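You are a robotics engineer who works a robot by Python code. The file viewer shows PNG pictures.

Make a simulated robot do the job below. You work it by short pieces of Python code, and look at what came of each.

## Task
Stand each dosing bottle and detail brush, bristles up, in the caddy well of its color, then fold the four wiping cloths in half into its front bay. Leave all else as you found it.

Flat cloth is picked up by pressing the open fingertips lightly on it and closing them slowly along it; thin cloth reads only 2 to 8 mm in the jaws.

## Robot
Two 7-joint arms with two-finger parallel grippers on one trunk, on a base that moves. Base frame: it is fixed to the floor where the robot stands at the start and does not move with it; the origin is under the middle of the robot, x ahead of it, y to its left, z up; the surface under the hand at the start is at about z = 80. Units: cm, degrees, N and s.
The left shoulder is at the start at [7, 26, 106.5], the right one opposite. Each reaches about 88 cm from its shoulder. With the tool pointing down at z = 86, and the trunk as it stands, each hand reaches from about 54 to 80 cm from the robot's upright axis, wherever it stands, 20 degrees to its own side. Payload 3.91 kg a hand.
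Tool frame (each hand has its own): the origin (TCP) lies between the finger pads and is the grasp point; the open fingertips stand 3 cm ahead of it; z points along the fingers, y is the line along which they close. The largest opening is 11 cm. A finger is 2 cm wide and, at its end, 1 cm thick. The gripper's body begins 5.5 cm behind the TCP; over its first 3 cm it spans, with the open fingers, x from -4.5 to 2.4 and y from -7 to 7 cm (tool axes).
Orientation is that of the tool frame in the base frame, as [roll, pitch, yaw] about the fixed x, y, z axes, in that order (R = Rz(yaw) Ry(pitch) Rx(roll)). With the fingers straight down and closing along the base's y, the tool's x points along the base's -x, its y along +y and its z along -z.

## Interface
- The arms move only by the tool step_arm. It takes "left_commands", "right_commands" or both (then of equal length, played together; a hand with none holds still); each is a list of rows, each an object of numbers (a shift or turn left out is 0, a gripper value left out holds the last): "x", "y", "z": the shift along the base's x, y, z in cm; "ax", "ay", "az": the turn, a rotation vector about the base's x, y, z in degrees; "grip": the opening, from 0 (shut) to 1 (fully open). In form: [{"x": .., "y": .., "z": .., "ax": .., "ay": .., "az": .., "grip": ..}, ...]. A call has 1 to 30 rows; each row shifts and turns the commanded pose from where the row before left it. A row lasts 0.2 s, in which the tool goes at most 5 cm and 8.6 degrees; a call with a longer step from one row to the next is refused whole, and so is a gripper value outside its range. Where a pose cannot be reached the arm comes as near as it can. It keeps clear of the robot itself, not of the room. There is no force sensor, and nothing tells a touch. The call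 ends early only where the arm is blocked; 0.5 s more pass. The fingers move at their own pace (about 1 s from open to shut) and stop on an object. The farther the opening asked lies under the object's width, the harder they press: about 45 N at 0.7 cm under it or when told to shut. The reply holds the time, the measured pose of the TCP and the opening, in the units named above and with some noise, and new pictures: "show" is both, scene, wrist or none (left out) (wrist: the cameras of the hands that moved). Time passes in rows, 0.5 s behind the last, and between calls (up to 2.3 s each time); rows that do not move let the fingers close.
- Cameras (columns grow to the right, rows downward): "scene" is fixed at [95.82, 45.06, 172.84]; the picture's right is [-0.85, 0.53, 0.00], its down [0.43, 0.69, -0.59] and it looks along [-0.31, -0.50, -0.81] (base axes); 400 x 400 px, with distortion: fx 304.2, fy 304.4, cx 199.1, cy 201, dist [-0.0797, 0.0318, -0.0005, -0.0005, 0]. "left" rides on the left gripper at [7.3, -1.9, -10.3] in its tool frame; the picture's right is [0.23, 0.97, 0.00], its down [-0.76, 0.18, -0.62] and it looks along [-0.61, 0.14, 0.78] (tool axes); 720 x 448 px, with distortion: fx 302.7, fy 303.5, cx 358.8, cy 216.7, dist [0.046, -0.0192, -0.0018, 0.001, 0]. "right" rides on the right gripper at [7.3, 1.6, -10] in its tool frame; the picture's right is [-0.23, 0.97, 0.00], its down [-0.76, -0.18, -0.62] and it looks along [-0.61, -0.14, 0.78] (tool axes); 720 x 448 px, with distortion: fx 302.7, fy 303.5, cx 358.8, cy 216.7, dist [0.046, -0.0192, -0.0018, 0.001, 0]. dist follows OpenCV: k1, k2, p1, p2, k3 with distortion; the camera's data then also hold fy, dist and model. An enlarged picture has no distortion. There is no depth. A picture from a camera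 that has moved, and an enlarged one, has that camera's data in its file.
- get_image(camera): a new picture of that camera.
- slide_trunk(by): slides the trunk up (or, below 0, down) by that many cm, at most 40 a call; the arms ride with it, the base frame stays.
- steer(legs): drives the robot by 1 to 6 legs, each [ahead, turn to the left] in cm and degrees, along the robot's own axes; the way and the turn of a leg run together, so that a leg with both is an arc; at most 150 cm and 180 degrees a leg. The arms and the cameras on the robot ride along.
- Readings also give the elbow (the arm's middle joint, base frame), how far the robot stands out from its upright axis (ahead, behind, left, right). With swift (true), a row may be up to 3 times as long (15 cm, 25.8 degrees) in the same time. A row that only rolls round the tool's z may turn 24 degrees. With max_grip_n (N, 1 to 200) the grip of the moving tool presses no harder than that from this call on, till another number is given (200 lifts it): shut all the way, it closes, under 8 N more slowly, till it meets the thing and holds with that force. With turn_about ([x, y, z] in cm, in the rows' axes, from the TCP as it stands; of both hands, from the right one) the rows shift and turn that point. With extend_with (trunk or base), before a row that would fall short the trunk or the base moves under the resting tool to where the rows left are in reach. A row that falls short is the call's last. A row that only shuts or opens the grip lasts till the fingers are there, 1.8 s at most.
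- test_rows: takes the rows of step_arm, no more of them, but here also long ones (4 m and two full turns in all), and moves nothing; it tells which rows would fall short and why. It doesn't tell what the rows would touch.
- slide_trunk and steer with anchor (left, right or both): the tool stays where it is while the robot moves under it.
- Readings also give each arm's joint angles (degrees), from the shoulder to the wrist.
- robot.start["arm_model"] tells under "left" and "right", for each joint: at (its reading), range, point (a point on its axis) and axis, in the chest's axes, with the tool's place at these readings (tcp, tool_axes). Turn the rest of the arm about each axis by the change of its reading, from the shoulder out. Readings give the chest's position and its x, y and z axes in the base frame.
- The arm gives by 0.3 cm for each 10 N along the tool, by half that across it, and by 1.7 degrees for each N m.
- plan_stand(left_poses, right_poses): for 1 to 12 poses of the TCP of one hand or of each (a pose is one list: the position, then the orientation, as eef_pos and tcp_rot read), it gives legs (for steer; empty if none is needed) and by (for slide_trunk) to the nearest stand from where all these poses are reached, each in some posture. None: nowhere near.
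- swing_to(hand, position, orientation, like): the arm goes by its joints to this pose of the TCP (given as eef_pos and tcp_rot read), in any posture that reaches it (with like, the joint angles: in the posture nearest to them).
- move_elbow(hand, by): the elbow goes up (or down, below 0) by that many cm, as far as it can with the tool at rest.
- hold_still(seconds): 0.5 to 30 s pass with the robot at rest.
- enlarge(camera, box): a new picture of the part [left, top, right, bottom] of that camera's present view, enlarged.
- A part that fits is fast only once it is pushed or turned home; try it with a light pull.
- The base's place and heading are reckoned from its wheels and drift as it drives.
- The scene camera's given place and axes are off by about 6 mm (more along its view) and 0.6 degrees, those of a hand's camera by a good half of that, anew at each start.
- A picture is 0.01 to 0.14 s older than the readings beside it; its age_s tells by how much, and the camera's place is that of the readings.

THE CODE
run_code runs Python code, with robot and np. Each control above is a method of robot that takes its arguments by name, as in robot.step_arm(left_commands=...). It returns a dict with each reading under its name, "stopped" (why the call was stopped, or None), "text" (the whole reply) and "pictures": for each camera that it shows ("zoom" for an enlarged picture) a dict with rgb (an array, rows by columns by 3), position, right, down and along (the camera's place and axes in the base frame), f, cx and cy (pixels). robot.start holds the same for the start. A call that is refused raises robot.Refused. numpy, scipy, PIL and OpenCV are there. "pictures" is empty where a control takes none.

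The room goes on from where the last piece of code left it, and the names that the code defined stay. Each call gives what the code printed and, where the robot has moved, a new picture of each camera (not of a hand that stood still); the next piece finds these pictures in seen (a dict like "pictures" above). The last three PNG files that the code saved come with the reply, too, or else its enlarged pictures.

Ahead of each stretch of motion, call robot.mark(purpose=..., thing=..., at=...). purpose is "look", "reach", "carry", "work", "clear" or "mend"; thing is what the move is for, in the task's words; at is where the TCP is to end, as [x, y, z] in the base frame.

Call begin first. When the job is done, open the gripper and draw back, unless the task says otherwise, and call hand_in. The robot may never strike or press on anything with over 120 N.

Request:
begin()

```text
The code runs in /workdir/runs/start0.
clock: 0.0
left_eef_pos: [31.68, 1.45, 110.84]
left_tcp_rot: [180.0, 0.0, -179.9]
left_width: 11.0
left_joint angles: [136.9, 5.5, -78.2, 112.6, -82.4, 48.7, -154.2]
left_elbow: [32.5, 26.6, 134.7]
right_eef_pos: [50.68, -41.65, 104.12]
right_tcp_rot: [-180.0, 0.0, -180.0]
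right_width: 11.0
right_joint angles: [149.8, -0.5, 145.1, 99.0, 28.6, 52.2, 172.4]
right_elbow: [28.2, -27.5, 137.9]
trunk travel left (down, up): [-57.5, 36.5]
robot x, y, heading: [-0.11, 0.22, 0.4]
stands out: [55.0, 28.0, 34.0, 49.0]
chest position: [0.02, -0.01, 106.49]
chest axes: [[1.0, 0.0, -0.0002], [0.0, 1.0, 0.0001], [0.0002, -0.0001, 1.0]]
at 0 s; pictures: scene, right, left
```

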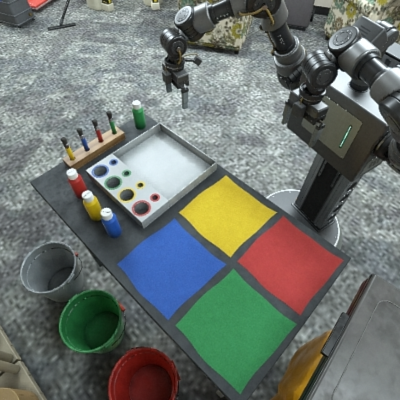

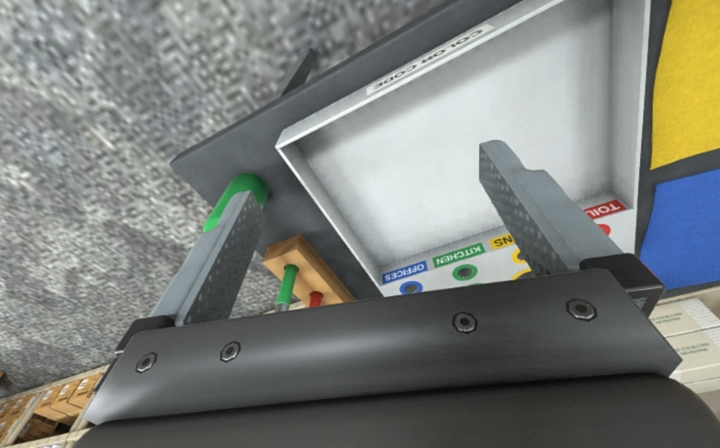

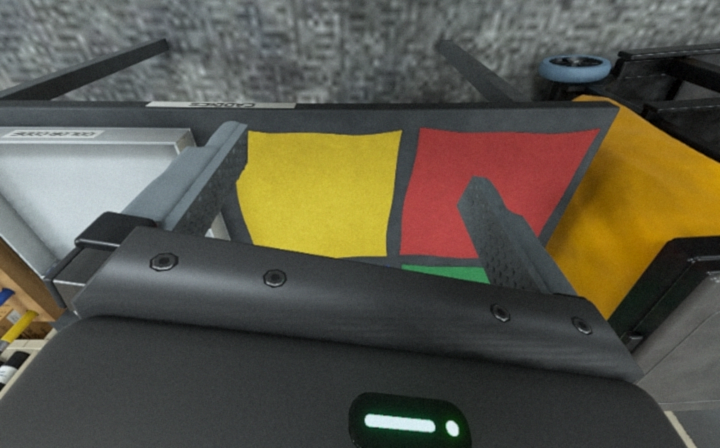

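```python
import json, cv2
from PIL import Image
print({k:(v if k!='pictures' else None) for k,v in robot.start.items()})
for k,p in robot.start['pictures'].items():
    print(k,{a:b for a,b in p.items() if a!='rgb'})
z1=robot.enlarge(camera='scene',box=[40,90,180,250])
print({a:b for a,b in z1['pictures']['zoom'].items() if a!='rgb'}, z1['pictures']['zoom']['rgb'].shape)
z2=robot.enlarge(camera='scene',box=[80,115,225,240])
z3=robot.enlarge(camera='scene',box=[110,160,360,400])
```

```text
{'stopped': None, 'text': 'clock: 0.0\nleft_eef_pos: [31.68, 1.45, 110.84]\nleft_tcp_rot: [180.0, 0.0, -179.9]\nleft_width: 11.0\nleft_joint angles: [136.9, 5.5, -78.2, 112.6, -82.4, 48.7, -154.2]\nleft_elbow: [32.5, 26.6, 134.7]\nright_eef_pos: [50.68, -41.65, 104.12]\nright_tcp_rot: [-180.0, 0.0, -180.0]\nright_width: 11.0\nright_joint angles: [149.8, -0.5, 145.1, 99.0, 28.6, 52.2, 172.4]\nright_elbow: [28.2, -27.5, 137.9]\ntrunk travel left (down, up): [-57.5, 36.5]\nrobot x, y, heading: [-0.11, 0.22, 0.4]\nstands out: [55.0, 28.0, 34.0, 49.0]\nchest position: [0.02, -0.01, 106.49]\nchest axes: [[1.0, 0.0, -0.0002], [0.0, 1.0, 0.0001], [0.0002, -0.0001, 1.0]]', 'clock': 0.0, 'left_eef_pos': [31.68, 1.45, 110.84], 'left_tcp_rot': [180.0, 0.0, -179.9], 'left_width': 11.0, 'left_joint angles': [136.9, 5.5, -78.2, 112.6, -82.4, 48.7, -154.2], 'left_elbow': [32.5, 26.6, 134.7], 'right_eef_pos': [50.68, -41.65, 104.12], 'right_tcp_rot': [-180.0, 0.0, -180.0], 'right_width': 11.0, 'right_joint angles': [149.8, -0.5, 145.1, 99.0, 28.6, 52.2, 172.4], 'right_elbow': [28.2, -27.5, 137.9], 'trunk travel left (down, up)': [-57.5, 36.5], 'robot x, y, heading': [-0.11, 0.22, 0.4], 'stands out': [55.0, 28.0, 34.0, 49.0], 'chest position': [0.02, -0.01, 106.49], 'chest axes': [[1.0, 0.0, -0.0002],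 [0.0, 1.0, 0.0001], [0.0002, -0.0001, 1.0]], 'pictures': None, 'arm_model': {'left': {'at': [136.94, 5.48, -78.19, 112.59, -82.39, 48.68, -154.19], 'range': [[-66.0, 170.0], [-23.0, 147.0], [-147.0, 147.0], [2.0, 144.0], [-84.0, 84.0], [-115.0, 115.0], [-172.0, 172.0]], 'point': [[6.98, 18.79, 0.01], [6.98, 26.03, 0.01], [14.7, 27.11, 8.26], [32.43, 26.62, 28.18], [26.38, 4.0, 28.48], [31.63, 1.48, 23.36], [31.63, 1.48, 17.86]], 'axis': [[0.0, -1.0, 0.0001], [-0.7307, 0.0001, 0.6827], [-0.6795, -0.0955, -0.7274], [0.7286, -0.2038, -0.6539], [-0.5945, 0.2861, -0.7515], [0.4337, 0.9011, -0.0001], [-0.0006, 0.0003, 1.0]], 'slides': [False, False, False, False, False, False, False], 'tcp': [31.64, 1.47, 4.36], 'tool_axes': [[-1.0, -0.0019, -0.0006], [-0.0019, 1.0, -0.0003], [0.0006, -0.0003, -1.0]]}, 'right': {'at': [149.82, -0.51, 145.14, 99.02, 28.61, 52.19, 172.44], 'range': [[-66.0, 170.0], [-23.0, 147.0], [-147.0, 147.0], [2.0, 144.0], [-84.0, 84.0], [-115.0, 115.0], [-172.0, 172.0]], 'point': [[6.98, -18.77, 0.01], [6.98, -26.0, 0.01], [12.69, -25.9, 9.82], [28.21, -27.44, 31.46], [44.58, -40.82, 21.41], [50.65, -41.63, 16.66], [50.65, -41.62, 11.16]], 'axis': [[0.0, -1.0, 0.0001], [0.8645, -0.0001, -0.5026], [0.5026, 0.0089, 0.8645], [0.4904, 0.8205, -0.2936], [0.608, -0.0808, 0.7898], [0.1316, 0.9913, 0.0001], [-0.0003, 0.0002, -1.0]], 'slides': [False, False, False, False, False, False, False], 'tcp': [50.65, -41.62, -2.34], 'tool_axes': [[-1.0, 0.0, 0.0003], [0.0, 1.0, 0.0002], [-0.0003, 0.0002, -1.0]]}}}
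scene {'position': array([ 95.82,  45.06, 172.84]), 'right': array([-0.85  ,  0.5268,  0.    ]), 'down': array([ 0.4252,  0.6861, -0.5904]), 'along': array([-0.311 , -0.5018, -0.8071]), 'f': 304.2, 'cx': 199.1, 'cy': 201.0, 'fy': 304.4, 'dist': array([-0.0797,  0.0318, -0.0005, -0.0005,  0.    ]), 'model': 'radial', 'age_s': 0.048}
right {'position': array([ 43.32, -40.18, 114.14]), 'right': array([2.275e-01, 9.738e-01, 4.000e-04]), 'down': array([ 0.7616, -0.1781,  0.623 ]), 'along': array([ 0.6067, -0.1414, -0.7822]), 'f': 302.7, 'cx': 358.8, 'cy': 216.7, 'fy': 303.5, 'dist': array([ 0.046 , -0.0192, -0.0018,  0.001 ,  0.    ]), 'model': 'radial', 'age_s': 0.041}
left {'position': array([ 24.39,  -0.31, 121.1 ]), 'right': array([-2.284e-01,  9.736e-01,  5.000e-04]), 'down': array([0.7606, 0.1782, 0.6243]), 'along': array([ 0.6078,  0.1429, -0.7811]), 'f': 302.7, 'cx': 358.8, 'cy': 216.7, 'fy': 303.5, 'dist': array([ 0.046 , -0.0192, -0.0018,  0.001 ,  0.    ]), 'model': 'radial', 'age_s': 0.034}
{'position': array([ 95.82,  45.06, 172.84]), 'right': array([-0.85  ,  0.5268,  0.    ]), 'down': array([ 0.4252,  0.6861, -0.5904]), 'along': array([-0.311 , -0.5018, -0.8071]), 'f': 741.5, 'cx': 422.5, 'cy': 277.9, 'age_s': 0.048} (400, 400, 3)
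at 0 s; pictures: 002_zoom.png, 003_zoom.png, 004_zoom.png
```

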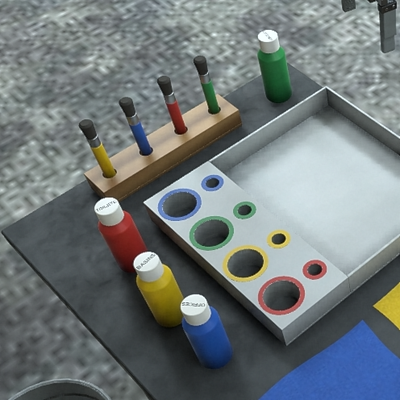

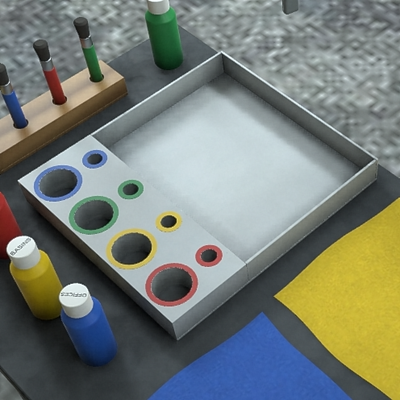

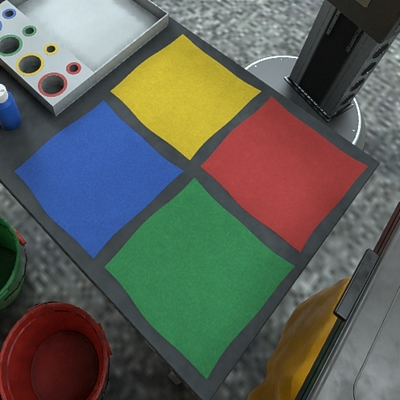

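```python
from scipy.spatial.transform import Rotation as Rot
def ray(p,u,v):
    if 'dist' in p and p.get('dist') is not None:
        K=np.array([[p['f'],0,p['cx']],[0,p.get('fy',p['f']),p['cy']],[0,0,1]])
        x,y=cv2.undistortPoints(np.array([[[u,v]]],float),K,np.array(p['dist']))[0,0]
    else:
        x,y=(u-p['cx'])/p['f'],(v-p['cy'])/p.get('fy',p['f'])
    d=x*np.array(p['right'])+y*np.array(p['down'])+np.array(p['along'])
    return np.array(p['position']),d/np.linalg.norm(d)
def onz(p,u,v,z):
    o,d=ray(p,u,v); return o+d*(z-o[2])/d[2]
def proj(p,X):
    X=np.atleast_2d(np.array(X,float))-p['position']
    c=np.stack([X@p['right'],X@p['down'],X@p['along']],1)
    K=np.array([[p['f'],0,p['cx']],[0,p.get('fy',p['f']),p['cy']],[0,0,1]])
    d=np.array(p['dist']) if p.get('dist') is not None else np.zeros(5)
    return cv2.projectPoints(c,np.zeros(3),np.zeros(3),K,d)[0][:,0]
def tri(*obs):
    A=np.zeros((3,3));b=np.zeros(3);rs=[]
    for p,u,v in obs:
        o,d=ray(p,u,v);M=np.eye(3)-np.outer(d,d);A+=M;b+=M@o;rs.append((o,M))
    X=np.linalg.solve(A,b)
    return X,[round(float(np.linalg.norm(M@(X-o))),2) for o,M in rs]
def zoom(cam,box):
    return robot.enlarge(camera=cam,box=box)['pictures']['zoom']
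def save(p,name,s=2,grid=0):
    im=Image.fromarray(p['rgb'] if isinstance(p,dict) else p)
    im=im.resize((int(im.width*s),int(im.height*s)),Image.BICUBIC); im.save(name)
np.set_printoptions(precision=2,suppress=True)
S0=robot.start['pictures']
zA=zoom('scene',[55,100,130,175]); zB=zoom('scene',[85,145,165,225]); zC=zoom('scene',[55,160,135,240])
save(zA,'a.png');save(zB,'b.png');save(zC,'c.png')
```

```text
at 0 s; pictures: a.png, b.png, c.png
```

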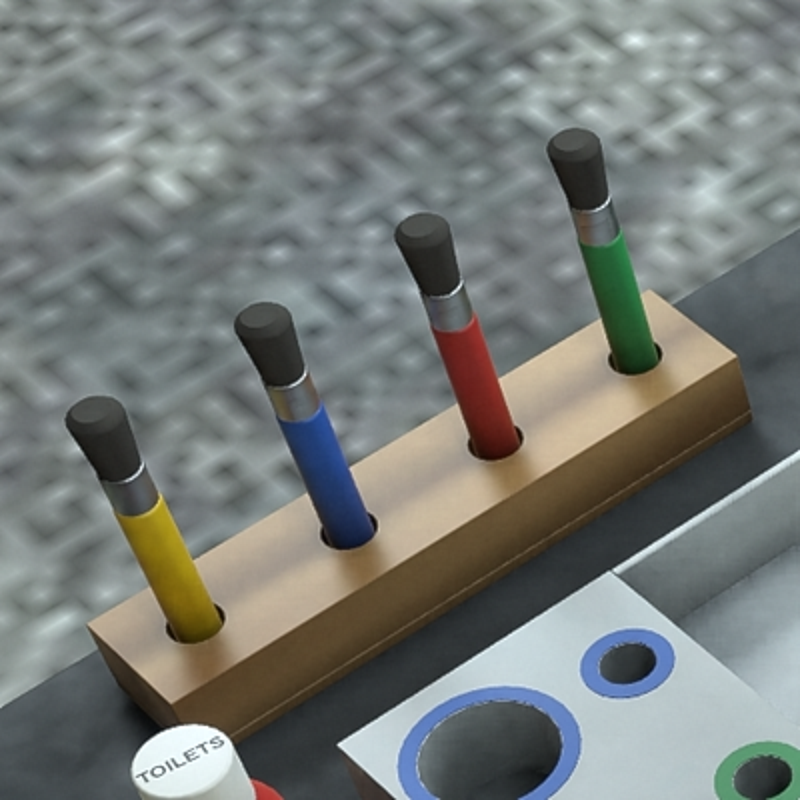

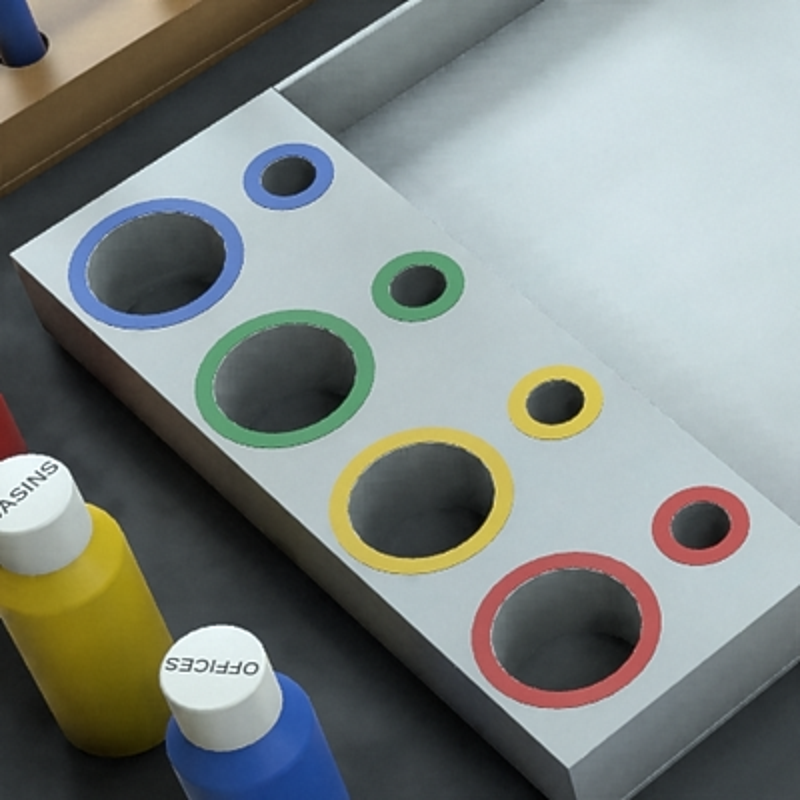

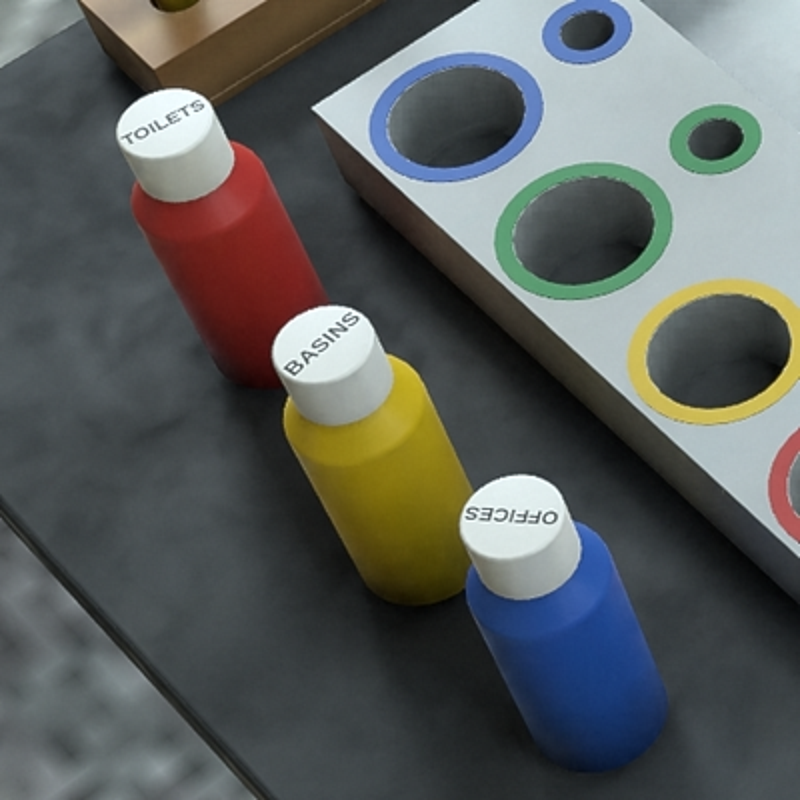

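```python
zR1=zoom('right',[160,120,420,320]); zR2=zoom('right',[370,170,650,320]); zD=zoom('scene',[115,90,185,160])
print(zR1['rgb'].shape,zR2['rgb'].shape)
save(zR1,'a.png',1.5);save(zR2,'b.png',1.5);save(zD,'c.png')
```

```text
(450, 720, 3) (450, 720, 3)
at 0 s; pictures: a.png, b.png, c.png
```

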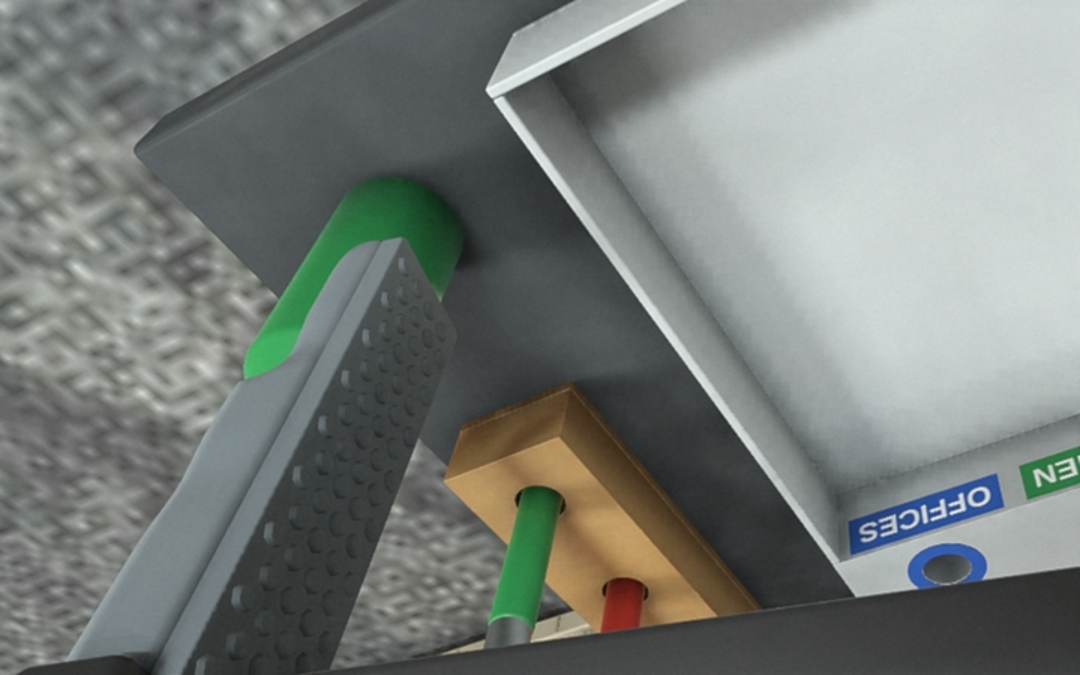

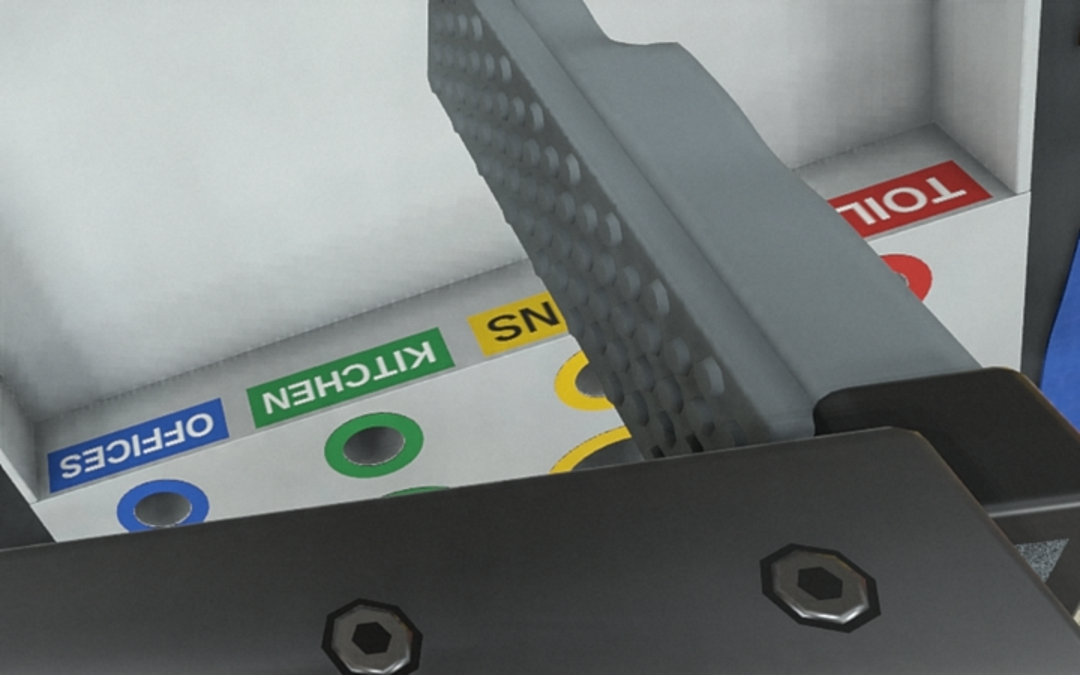

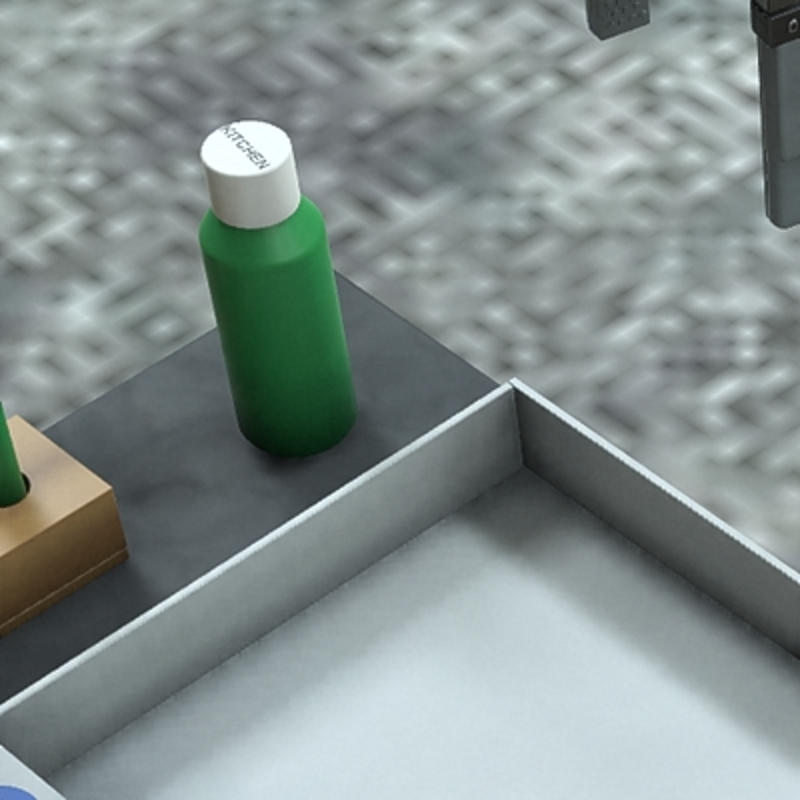

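```python
def o2(p,u,v,s): return (p,(u+.5)/s-.5,(v+.5)/s-.5)
print('caddy corner top',tri(o2(zD,514,381,2),o2(zR1,490,91,1.5)))
print('blue small',tri(o2(zB,289,176,2),o2(zR2,163,510,1.5)))
print('green small',tri(o2(zB,418,286,2),o2(zR2,374,445,1.5)))
print('rack top c1',tri(o2(zA,738,355,2),o2(zR1,562,438,1.5)))
print('rack top c2',tri(o2(zA,650,290,2),o2(zR1,446,479,1.5)))
print('rack bot c1',tri(o2(zA,752,418,2),o2(zR1,572,383,1.5)))
print('rack green hole',tri(o2(zA,635,355,2),o2(zR1,540,501,1.5)))
print('rack red hole',tri(o2(zA,496,441,2),o2(zR1,625,592,1.5)))
print('deck corner',tri(o2(zB,274,88,2),o2(zR1,838,563,1.5)))
zE=zoom('scene',[165,160,295,290]); zL=zoom('left',[220,100,640,300]); zF=zoom('scene',[230,195,360,325])
save(zE,'a.png');save(zL,'b.png',1.5);save(zF,'c.png')
```

```text
caddy corner top (array([ 54.9 , -51.66,  87.13]), [0.95, 0.95])
blue small (array([ 80.74, -41.45,  86.17]), [0.85, 0.85])
green small (array([ 78.71, -33.67,  86.15]), [0.73, 0.73])
rack top c1 (array([ 70.11, -55.55,  85.59]), [1.12, 1.12])
rack top c2 (array([ 71.63, -61.4 ,  85.29]), [1.24, 1.24])
rack bot c1 (array([ 70.16, -55.64,  82.2 ]), [1.08, 1.08])
rack green hole (array([ 73.71, -57.97,  85.33]), [1.18, 1.18])
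rack red hole (array([ 80.49, -56.37,  85.21]), [1.08, 1.08])
deck corner (array([ 79.39, -46.12,  86.17]), [0.99, 0.99])
at 0 s; pictures: a.png, b.png, c.png
```

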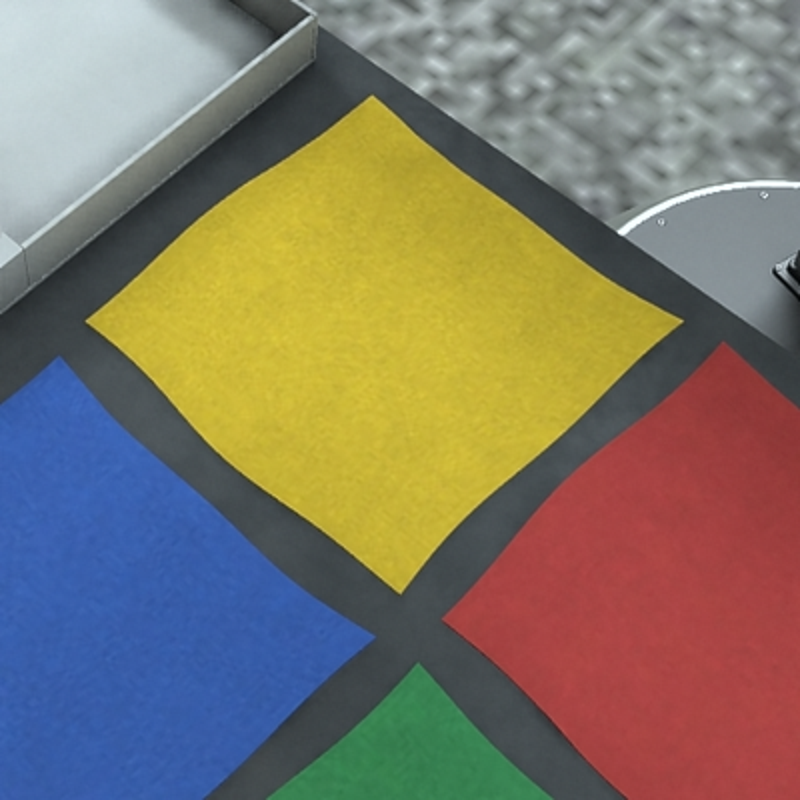

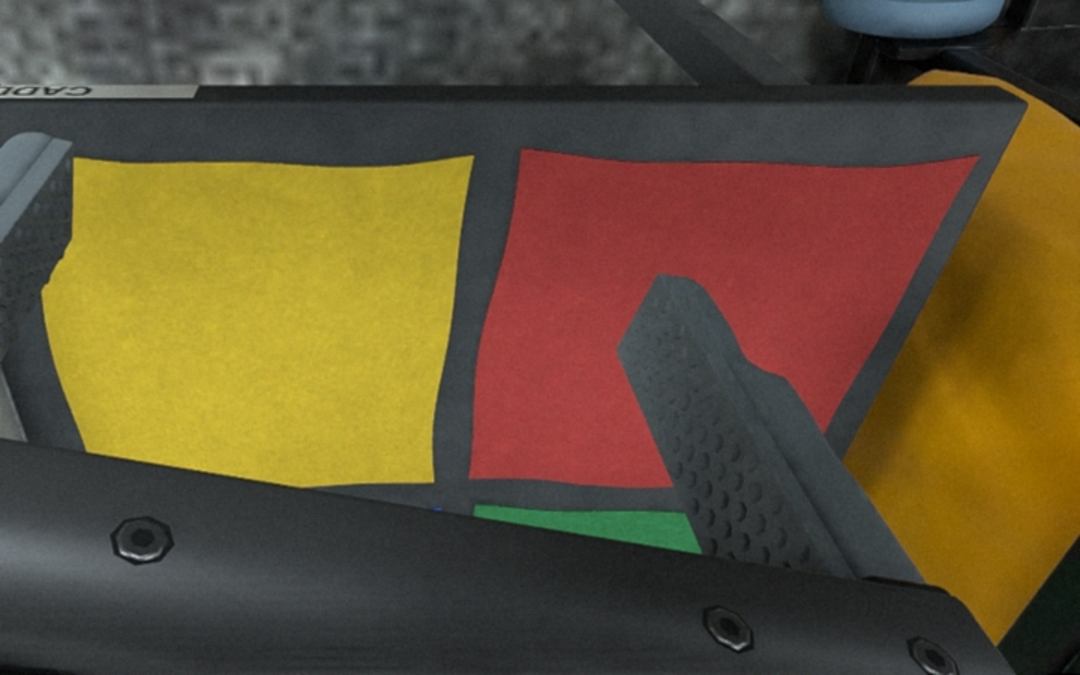

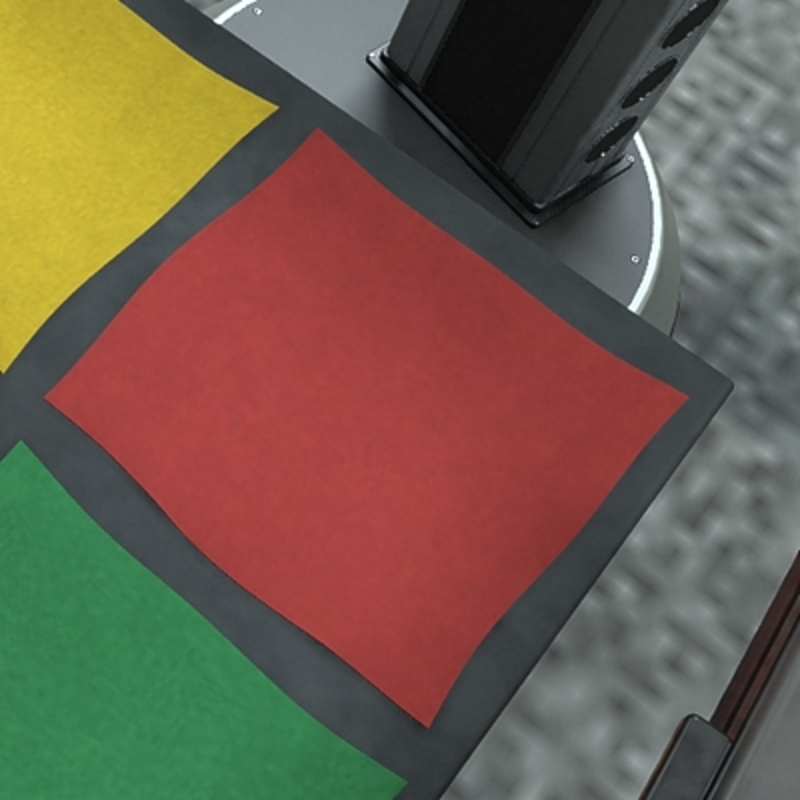

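```python
for n,a,b in [('y1',(zE,373,95),(zL,74,157)),('y2',(zE,684,321),(zL,474,155)),('y3',(zE,401,594),(zL,434,483)),('r1',(zE,724,341),(zL,522,149)),('r2',(zE,442,620),(zL,469,478)),('r3',(zF,689,397),(zL,980,155)),('g1',(zE,419,662),(zL,475,505)),('tc',(zF,734,385),(zL,1028,104))]:
    print(n,tri(o2(*a,2),o2(*b,1.5)))
zG=zoom('scene',[150,50,217,117]); zH=zoom('scene',[272,85,342,155])
import PIL.ImageDraw as ID
def overlay(p,pts,name,s=2,r=3,lines=[]):
    im=Image.fromarray(p['rgb']).resize((int(p['rgb'].shape[1]*s),int(p['rgb'].shape[0]*s)),Image.BICUBIC)
    d=ID.Draw(im)
    if len(pts):
      for u,v in proj(p,pts):
        u=(u+.5)*s-.5;v=(v+.5)*s-.5
        d.ellipse([u-r,v-r,u+r,v+r],outline=(255,0,255))
    for L in lines:
        q=(proj(p,L)+.5)*s-.5
        d.line([tuple(x) for x in q],fill=(255,0,255))
    im.save(name)
def tips(c):
    return [np.array(c)+[dx,sy*dy,-3] for dx in(-1,1) for sy in(-1,1) for dy in (5.5,6.5)]
overlay(zG,tips(robot.start['right_eef_pos']),'a.png');overlay(zH,tips(robot.start['left_eef_pos']),'b.png')
overlay(S0['right'],tips(robot.start['right_eef_pos']),'c.png',1.5)
```

```text
y1 (array([ 45.07, -13.33,  82.38]), [2.6, 2.6])
y2 (array([39.37,  8.44, 82.27]), [0.69, 0.69])
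y3 (array([63.61, 13.66, 81.39]), [0.56, 0.56])
r1 (array([38.41, 10.73, 82.42]), [0.61, 0.61])
r2 (array([62.59, 15.99, 81.32]), [0.53, 0.53])
r3 (array([33.14, 34.25, 82.14]), [0.02, 0.02])
g1 (array([65.08, 17.29, 81.4 ]), [0.5, 0.5])
tc (array([30.36, 34.99, 81.88]), [0.02, 0.02])
at 0 s; pictures: a.png, b.png, c.png
```

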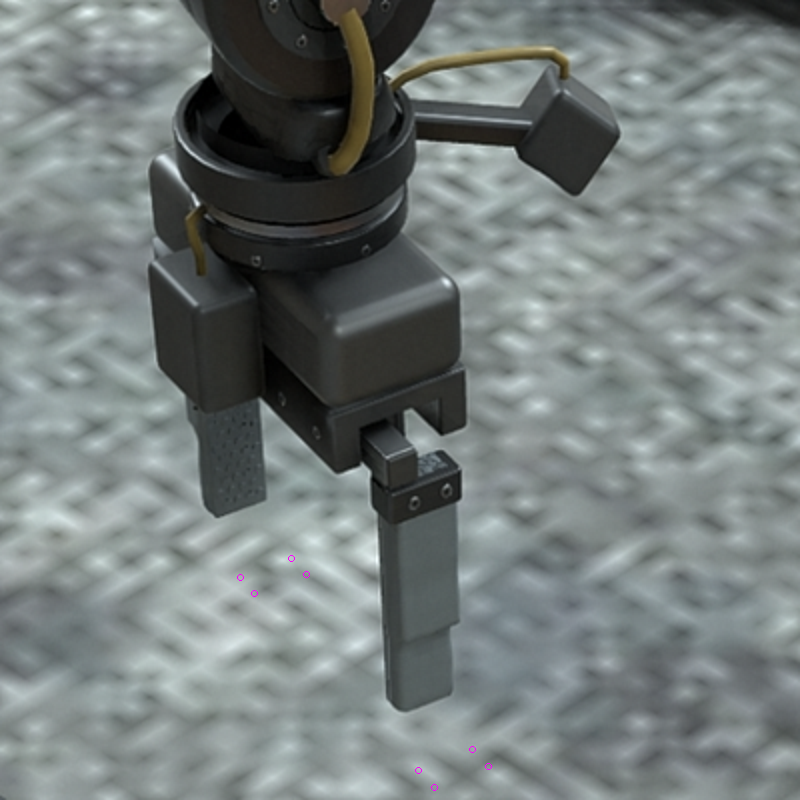

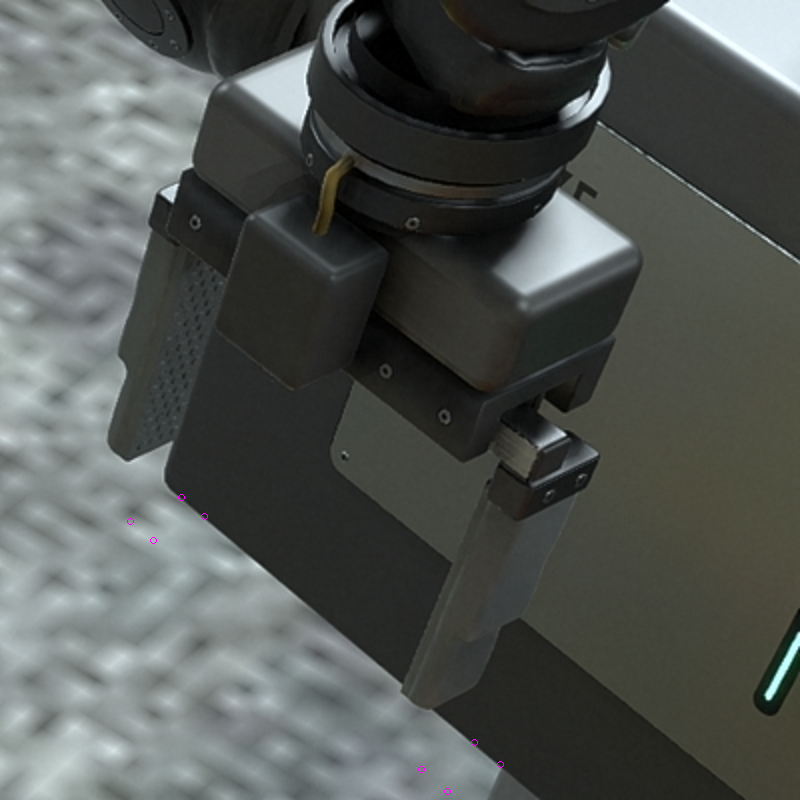

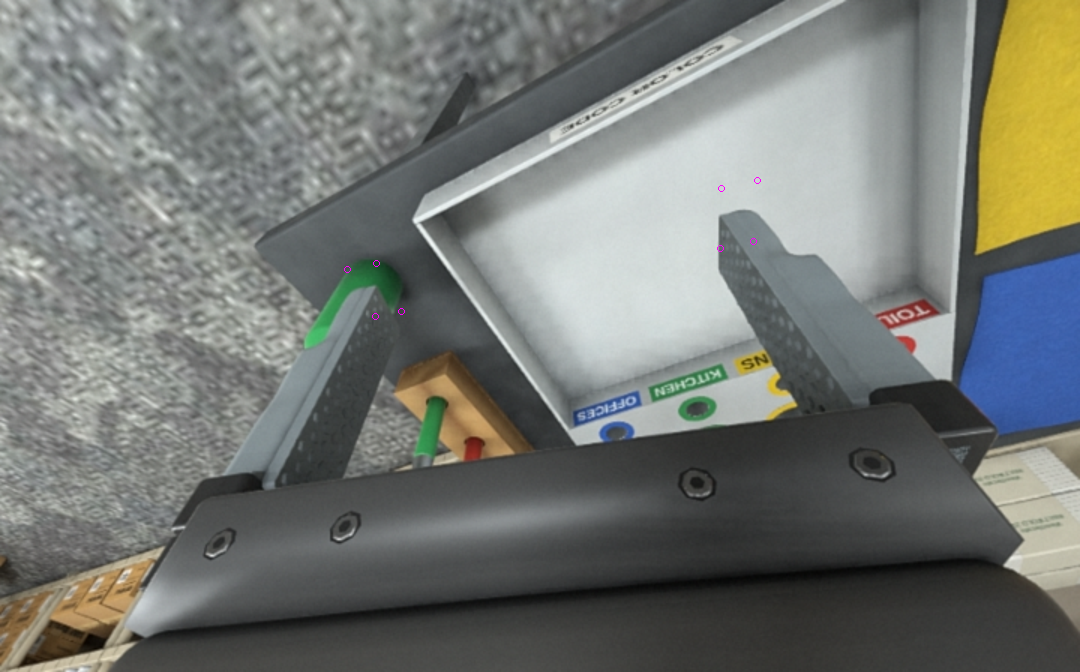

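```python
fR1=zoom('right',[190,150,350,250]); fR2=zoom('right',[420,110,580,210])
fL1=zoom('left',[160,100,320,200]); fL2=zoom('left',[410,150,570,250])
def ov(p,pts,s=1,r=3,lines=[]):
    overlay(p,pts,'_t.tmp.png',s,r,lines); im=np.array(Image.open('_t.tmp.png')); import os; os.remove('_t.tmp.png'); return im
tr=tips(robot.start['right_eef_pos']);tl=tips(robot.start['left_eef_pos'])
Image.fromarray(np.hstack([ov(fR1,tr),ov(fR2,tr)])).save('a.png')
Image.fromarray(np.hstack([ov(fL1,tl),ov(fL2,tl)])).save('b.png')
```

```text
at 0 s; pictures: a.png, b.png
```

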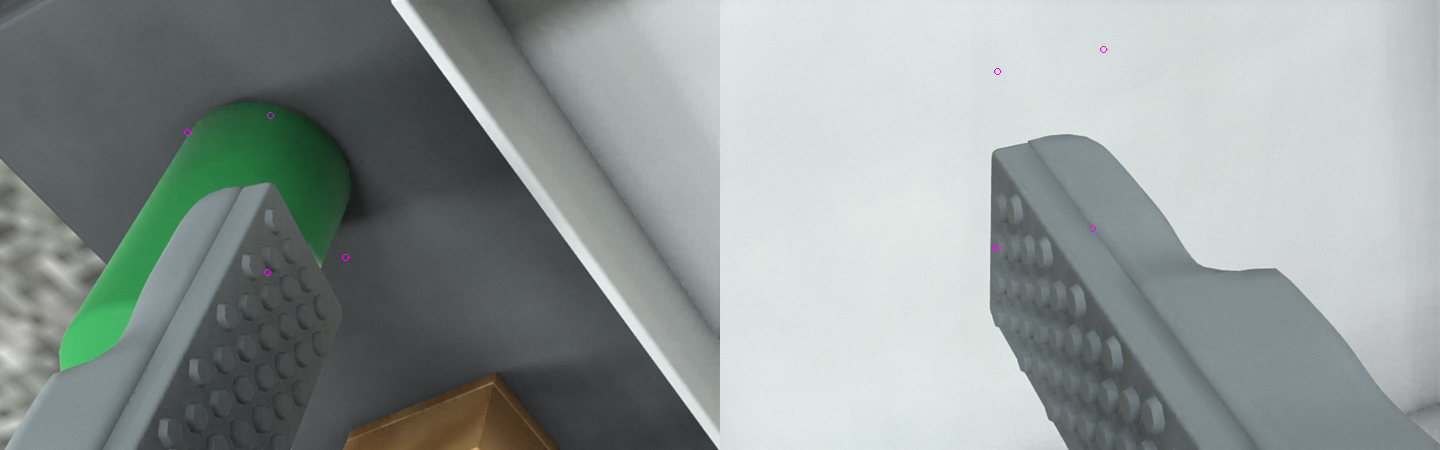

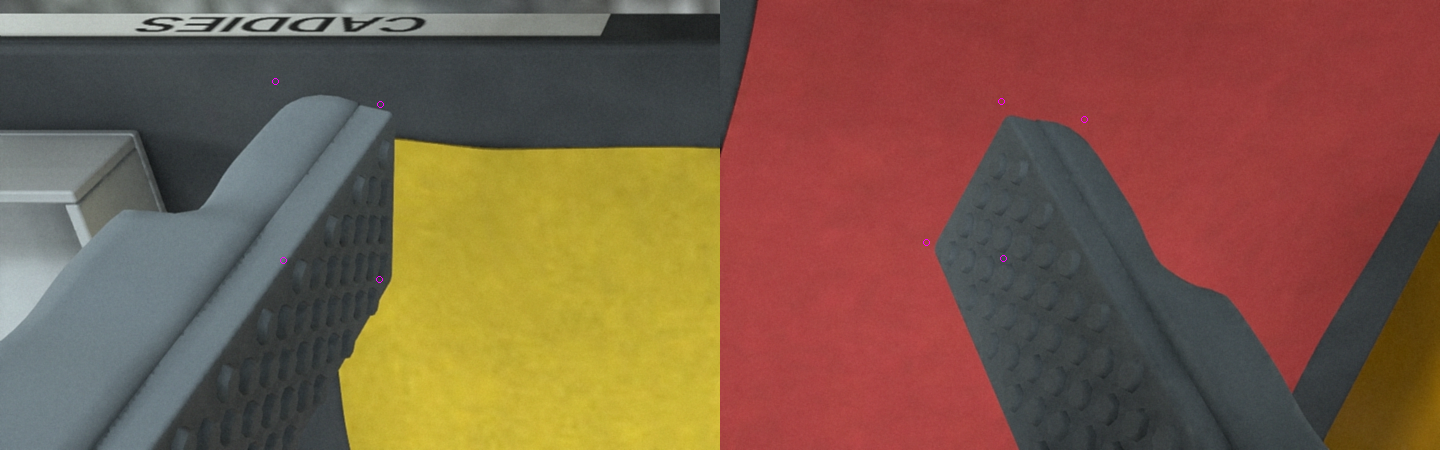

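```python
from scipy.optimize import least_squares
CORR={'scene':np.zeros(6),'left':np.zeros(6),'right':np.zeros(6)}
def cor(p,c):
    q=dict(p); M=np.stack([p['right'],p['down'],p['along']],1)
    U,_,Vt=np.linalg.svd(M); M=U@Vt
    q['position']=p['position']+M@c[:3]
    M2=M@Rot.from_rotvec(np.radians(c[3:])).as_matrix()
    q['right'],q['down'],q['along']=M2.T
    return q
# observations: (cam,pic,u,v,pointname or fixed xyz, sigma px)
OBS=[];PTS={};PLANE={}
def add(cam,p,u,v,X,s=1,sig=1.0):
    OBS.append((cam,p,(u+.5)/s-.5,(v+.5)/s-.5,X,sig))
R0=np.array(robot.start['right_eef_pos']);L0=np.array(robot.start['left_eef_pos'])
w=.95
add('right',fR1,271,182,R0+[-w,-5.5,-3],1,5);add('right',fR1,343,314,R0+[w,-5.5,-3],1,5)
add('right',fR2,272,150,R0+[-w,5.5,-3],1,5);add('right',fR2,270,310,R0+[w,5.5,-3],1,5)
add('left',fL1,392,112,L0+[-w,-5.5,-3],1,5);add('left',fL1,391,279,L0+[w,-5.5,-3],1,5)
add('left',fL2,288,114,L0+[-w,5.5,-3],1,5);add('left',fL2,214,250,L0+[w,5.5,-3],1,5)
add('scene',zG,217,517,R0+[w,-5.5,-3],2,1.5);add('scene',zG,267,499,R0+[-w,-5.5,-3],2,1.5);add('scene',zG,387,699,R0+[w,5.5,-3],2,1.5)
add('scene',zH,128,461,L0+[w,-5.5,-3],2,1.5);add('scene',zH,402,690,L0+[w,5.5,-3],2,1.5)
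def pair(n,a,cam,b,plane=None,sa=2,sb=1.5):
    add('scene',*a,n,sa,1);add(cam,*b,n,sb,1.5); PTS[n]=tri(o2(*a,sa),o2(*b,sb))[0]
    if plane: PLANE[n]=plane
pair('cc',(zD,514,381),'right',(zR1,490,91))
pair('bs',(zB,289,176),'right',(zR2,163,510),'deck'); add('right',zR1,947,568,'bs',1.5,1.5); add('scene',zA,628,663,'bs',2,1)
pair('gs',(zB,418,286),'right',(zR2,374,445),'deck')
pair('dc',(zB,274,88),'right',(zR1,838,563),'deck')
pair('rk1',(zA,738,355),'right',(zR1,562,438),'rack')
pair('rk2',(zA,650,290),'right',(zR1,446,479),'rack')
pair('rkg',(zA,635,355),'right',(zR1,540,501),'rack')
pair('rkr',(zA,496,441),'right',(zR1,625,592),'rack')
pair('rkb',(zA,752,418),'right',(zR1,572,383),'table')
pair('y1',(zE,373,95),'left',(fL1,396,139),'cloth',2,1) if False else None
for n,a,b in [('y2',(zE,684,321),(zL,474,155)),('y3',(zE,401,594),(zL,434,483)),('r1',(zE,724,341),(zL,522,149)),('r2',(zE,442,620),(zL,469,478)),('r3',(zF,689,397),(zL,980,155)),('g1',(zE,419,662),(zL,475,505))]:
    pair(n,a,'left',b,'cloth')
pair('tc',(zF,734,385),'left',(zL,1028,104),'table')
pair('y4',(zE,85,321),'right',(S0['right'],976,254),'cloth')
PL={'deck':85.,'rack':84.,'table':80.,'cloth':80.2}
def solve(verbose=True):
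    names=list(PTS);pl=list(PL);cams=list(CORR)
    x0=np.concatenate([np.concatenate([CORR[c] for c in cams]),[PL[k] for k in pl],np.concatenate([PTS[n] for n in names])])
    def unpack(x):
        C={c:x[6*i:6*i+6] for i,c in enumerate(cams)};P={k:x[18+i] for i,k in enumerate(pl)}
        o=18+len(pl);Q={n:x[o+3*i:o+3*i+3] for i,n in enumerate(names)};return C,P,Q
    def f(x):
        C,P,Q=unpack(x);r=[]
        for cam,p,u,v,X,s in OBS:
            r+=list((proj(cor(p,C[cam]),Q[X] if isinstance(X,str) else X)[0]-[u,v])/s)
        for n,k in PLANE.items(): r.append((Q[n][2]-P[k])/(0.1 if k=='cloth' else 0.05))
        r.append((P['cloth']-P['table']-0.2)/0.15)
        r+=list(C['scene']/[.6,.6,1,.6,.6,.6])
        for c in('left','right'): r+=list(C[c]/.35)
        return np.array(r)
    s=least_squares(f,x0,loss='soft_l1',f_scale=2);C,P,Q=unpack(s.x)
    CORR.update(C);PL.update(P);PTS.update(Q)
    if verbose:
        sd=np.sqrt(np.diag(np.linalg.inv(s.jac.T@s.jac)))
        print('cost',s.cost,CORR,PL,'sd',sd[:18+len(pl)])
        for i,o in enumerate(OBS):
            e=s.fun[2*i:2*i+2]
            if np.abs(e).max()>1.5: print(o[0],o[4],e)
solve();print(PTS)
```

```text
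cost 11.068620206778228 {'scene': array([-0.04,  0.32,  0.46, -0.93,  0.43,  0.46]), 'left': array([-0.22, -0.06, -0.03,  0.03,  0.45, -0.13]), 'right': array([ 0.12, -0.73, -0.1 , -0.13, -0.3 , -0.06])} {'deck': np.float64(84.49346667176458), 'rack': np.float64(83.55146452782552), 'table': np.float64(79.99483768752962), 'cloth': np.float64(80.18364706298271)} sd [0.41 0.39 0.25 0.2  0.21 0.12 0.06 0.07 0.07 0.23 0.17 0.18 0.08 0.07
 0.07 0.21 0.27 0.17 0.15 0.15 0.16 0.16]
{'cc': array([ 54.59, -51.76,  84.32]), 'bs': array([ 80.82, -40.89,  84.5 ]), 'gs': array([ 78.89, -32.94,  84.49]), 'dc': array([ 79.41, -45.63,  84.49]), 'rk1': array([ 69.99, -55.32,  83.57]), 'rk2': array([ 71.38, -61.08,  83.54]), 'rkg': array([ 73.54, -57.65,  83.55]), 'rkr': array([ 80.35, -55.98,  83.55]), 'rkb': array([ 70.07, -55.48,  80.01]), 'y2': array([39.67,  9.55, 80.17]), 'y3': array([64.24, 14.79, 80.19]), 'r1': array([38.69, 11.92, 80.21]), 'r2': array([63.25, 17.17, 80.16]), 'r3': array([33.26, 36.12, 80.19]), 'g1': array([65.73, 18.46, 80.2 ]), 'tc': array([30.4 , 36.9 , 79.98]), 'y4': array([69.8 , -9.61, 80.15])}
at 0 s; pictures: none, as the robot has not moved
```

```python
def C(p,cam='scene'): return cor(p,CORR[cam])
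def at(p,u,v,z,s=2,cam='scene'): return onz(C(p,cam),(u+.5)/s-.5,(v+.5)/s-.5,z)
def fitcirc(P):
    P=np.array(P)[:,:2];A=np.c_[2*P,np.ones(len(P))];s=np.linalg.lstsq(A,(P**2).sum(1),rcond=None)[0]
    return s[:2],np.sqrt(s[2]+s[0]**2+s[1]**2)
def rectify(p,cam,z,x0,x1,y0,y1,res=20):
    # top view: up = +x, left=+y
    xs=np.arange(x1,x0,-1/res);ys=np.arange(y1,y0,-1/res)
    X,Y=np.meshgrid(xs,ys,indexing='ij');P=np.stack([X,Y,np.full_like(X,z)],-1).reshape(-1,3)
    q=C(p,cam);D=P-q['position'];c=np.stack([D@q['right'],D@q['down'],D@q['along']],1)
    x=c[:,0]/c[:,2];y=c[:,1]/c[:,2]
    if q.get('dist') is not None:
        k1,k2,p1,p2,k3=q['dist'];r2=x*x+y*y;f=1+k1*r2+k2*r2*r2
        x,y=x*f+2*p1*x*y+p2*(r2+2*x*x),y*f+p1*(r2+2*y*y)+2*p2*x*y
        x[r2>3]=-99
    u=x*q['f']+q['cx'];v=y*q.get('fy',q['f'])+q['cy'];u[c[:,2]<=0]=-99
    return cv2.remap(p['rgb'],u.reshape(X.shape).astype('f'),v.reshape(X.shape).astype('f'),cv2.INTER_CUBIC),xs,ys
def hsvmask(rgb,col):
    h=cv2.cvtColor(rgb,cv2.COLOR_RGB2HSV).astype(int);H,S,V=h[...,0],h[...,1],h[...,2]
    m={'red':(H<8)|(H>170),'yellow':(H>18)&(H<35),'green':(H>50)&(H<88),'blue':(H>100)&(H<125)}[col]
    return (m&(S>80)&(V>50)).astype(np.uint8)
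def rings(p,cam,z=84.5,box=(70,95,-48,-8)):
    im,xs,ys=rectify(p,cam,z,*box);out={}
    for col in('blue','green','yellow','red'):
        m=hsvmask(im,col);cs,h=cv2.findContours(m,cv2.RETR_CCOMP,cv2.CHAIN_APPROX_NONE)
        for c,hh in zip(cs,h[0] if h is not None else []):
            if len(c)<60: continue
            c=c[:,0];P=np.c_[xs[c[:,1]],ys[c[:,0]]];ce,r=fitcirc(P);e=np.std(np.linalg.norm(P-ce,axis=1))
            if e<0.1: print(col,'outer' if hh[3]<0 else 'inner',ce,round(r,2),round(e,3)); out[(col,'big' if r>2.1 else 'small','outer' if hh[3]<0 else 'inner')]=ce
    return im,out
im,W=rings(zB,'scene');Image.fromarray(im).save('a.png')
for n,uv in dict(y=(196,622),b=(349,529),r=(496,441),g=(635,355)).items(): print('rackhole',n,at(zA,*uv,83.55))
print('rack corners',[at(zA,*uv,83.55) for uv in[(88,626),(172,706),(738,355),(650,290)]])
print('deck corners',[at(zB,*uv,84.5) for uv in[(11,254),(570,768),(274,88)]], at(zE,22,247,84.5), at(zE,316,14,84.4))
def hgt(p,u,v,xy,s=2,cam='scene'):
    o,d=ray(C(p,cam),(u+.5)/s-.5,(v+.5)/s-.5);t=((np.array(xy[:2])-o[:2])@d[:2])/(d[:2]@d[:2]);X=o+t*d;return X
for n,h,t,f1,f0 in [('y',(196,622),(95,413),(124,474),(140,505)),('b',(349,529),(263,319),(289,377),(303,411)),('r',(496,441),(424,230),(443,285),(454,322)),('g',(635,355),(574,144),(591,200),(602,237))]:
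    xy=at(zA,*h,83.55);print(n,hgt(zA,*t,xy),hgt(zA,*f1,xy),hgt(zA,*f0,xy))
```

```text
blue outer [ 80.84 -40.9 ] 1.74 0.016
blue inner [ 80.85 -40.96] 1.04 0.041
blue outer [ 86.96 -39.43] 3.3 0.018
blue inner [ 86.95 -39.51] 2.63 0.05
green outer [ 78.9  -32.94] 1.7 0.016
green inner [ 78.89 -33.02] 1.12 0.041
green outer [ 85.01 -31.46] 3.27 0.019
green inner [ 84.99 -31.55] 2.7 0.047
yellow outer [ 76.95 -24.98] 1.73 0.017
yellow inner [ 76.96 -25.02] 1.06 0.03
yellow outer [ 83.06 -23.51] 3.3 0.016
yellow inner [ 83.06 -23.56] 2.65 0.035
red outer [ 75.   -17.02] 1.72 0.014
red inner [ 75.   -17.08] 1.09 0.035
red outer [ 81.11 -15.54] 3.28 0.016
red inner [ 81.11 -15.61] 2.67 0.034
rackhole y [ 93.93 -52.74  83.55]
rackhole b [ 87.15 -54.39  83.55]
rackhole r [ 80.35 -55.97  83.55]
rackhole g [ 73.55 -57.7   83.55]
rack corners [array([ 97.52, -54.77,  83.55]), array([ 96.13, -49.  ,  83.55]), array([ 69.94, -55.41,  83.55]), array([ 71.42, -61.09,  83.55])]
deck corners [array([ 91.53, -42.84,  84.5 ]), array([ 83.56, -10.27,  84.5 ]), array([ 79.42, -45.67,  84.5 ])] [ 71.53 -13.39  84.5 ] [ 46.68 -19.41  84.4 ]
y [ 93.85 -52.74  94.34] [ 93.89 -52.74  91.36] [ 93.87 -52.74  89.78]
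b [ 87.06 -54.38  94.3 ] [ 87.01 -54.38  91.45] [ 87.02 -54.38  89.75]
r [ 80.23 -55.95  94.27] [ 80.25 -55.96  91.62] [ 80.33 -55.97  89.8 ]
g [ 73.48 -57.68  94.24] [ 73.47 -57.68  91.54] [ 73.47 -57.68  89.7 ]
at 0 s; pictures: a.png
```

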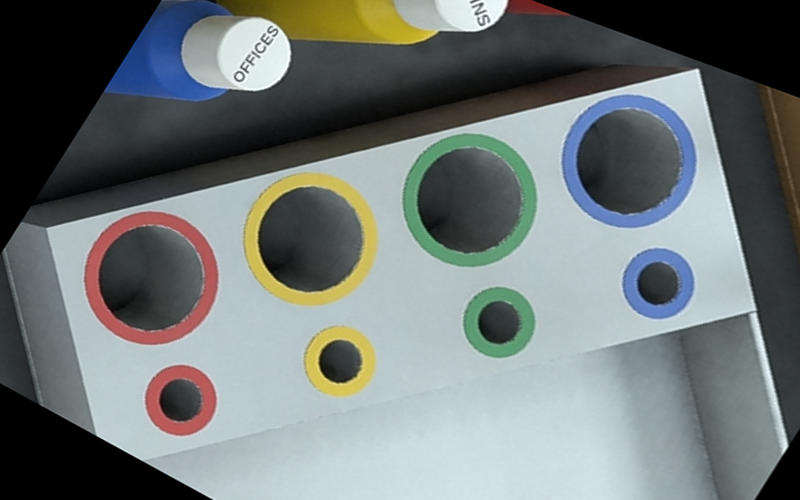

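```python
# bottle base arc (front, z=80) and cap top ellipse
def circ_at(p,uvs,z,s=2,cam='scene'): return fitcirc([at(p,u,v,z,s,cam) for u,v in uvs])
print('blue base',circ_at(zC,[(531,737),(545,757),(565,768),(590,772),(620,768),(645,753),(662,733),(668,708)],80))
print('green base',circ_at(zD,[(237,422),(246,441),(265,453),(290,457),(320,453),(343,440),(356,418)],80))
print('yellow base',circ_at(zC,[(360,577),(375,595),(395,603),(420,605),(445,600),(464,590)],80))
capb=[(460,522),(468,497),(490,480),(518,474),(545,481),(562,497),(566,517),(557,543),(535,559),(507,564),(480,557),(464,540)]
capy=[(272,353),(280,328),(300,311),(328,305),(355,311),(373,327),(377,345),(367,369),(345,384),(318,389),(292,383),(276,368)]
capr=[(116,134),(124,110),(145,93),(171,88),(197,93),(213,107),(216,124),(207,146),(186,160),(160,165),(136,160),(120,148)]
capg=[(200,154),(207,136),(226,123),(250,120),(274,124),(288,135),(292,148),(284,165),(265,174),(242,177),(219,173),(204,164)]
for z in(91,92,93,94):
    print(z,circ_at(zC,capb,z),circ_at(zC,capy,z),circ_at(zC,capr,z),circ_at(zD,capg,z))
zCl=zoom('scene',[105,165,360,400])
im,xs,ys=rectify(S0['scene'],'scene',80.2,25,110,-70,55,8);Image.fromarray(im).save('a.png')
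im,xs,ys=rectify(zCl,'scene',80.2,25,105,-20,55,10);Image.fromarray(im).save('b.png')
CL={}
for col in('blue','green','yellow','red'):
    m=hsvmask(im,col);cs,_=cv2.findContours(m,cv2.RETR_EXTERNAL,cv2.CHAIN_APPROX_NONE);c=max(cs,key=cv2.contourArea)
    ap=cv2.approxPolyDP(c,25,True)[:,0];CL[col]=np.c_[xs[ap[:,1]],ys[ap[:,0]]];print(col,CL[col].tolist(),cv2.contourArea(c)/100)
```

```text
blue base (array([ 92.69, -14.57]), np.float64(2.4540969280468756))
green base (array([ 60.95, -59.24]), np.float64(2.3881066161748428))
yellow base (array([ 95.27, -24.54]), np.float64(2.5954004233869985))
91 (array([ 92.57, -15.73]), np.float64(1.761447421280823)) (array([ 95.31, -25.77]), np.float64(1.7951592895682142)) (array([ 96.62, -38.31]), np.float64(1.8252952524473274)) (array([ 60.06, -61.54]), np.float64(1.752641450212222))
92 (array([ 92.61, -14.98]), np.float64(1.739775677545379)) (array([ 95.31, -24.9 ]), np.float64(1.773072776158555)) (array([ 96.61, -37.29]), np.float64(1.8028379650649669)) (array([ 60.5 , -60.23]), np.float64(1.7310780496176692))
93 (array([ 92.65, -14.23]), np.float64(1.7181039338119066)) (array([ 95.32, -24.03]), np.float64(1.7509862627495008)) (array([ 96.6 , -36.26]), np.float64(1.7803806776819875)) (array([ 60.94, -58.92]), np.float64(1.7095146490252255))
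94 (array([ 92.69, -13.49]), np.float64(1.6964321900740063)) (array([ 95.33, -23.16]), np.float64(1.7288997493387404)) (array([ 96.59, -35.24]), np.float64(1.7579233902951967)) (array([ 61.38, -57.61]), np.float64(1.687951248431605))
blue [[97.00000000000045, -3.200000000000827], [91.40000000000077, 21.399999999999523], [66.80000000000217, 16.099999999999447], [72.20000000000186, -8.400000000000901]] 642.585
green [[90.50000000000082, 23.899999999999558], [85.00000000000114, 47.8999999999999], [60.400000000002535, 42.599999999999824], [66.00000000000222, 18.29999999999948]] 630.26
yellow [[69.700000000002, -9.80000000000092], [64.40000000000231, 14.599999999999426], [39.70000000000371, 9.19999999999935], [45.100000000003405, -14.700000000000983]] 642.09
red [[63.200000000002376, 17.09999999999946], [57.80000000000268, 41.199999999999804], [33.300000000004076, 35.79999999999973], [38.90000000000376, 11.799999999999386]] 624.185
at 0 s; pictures: a.png, b.png
```

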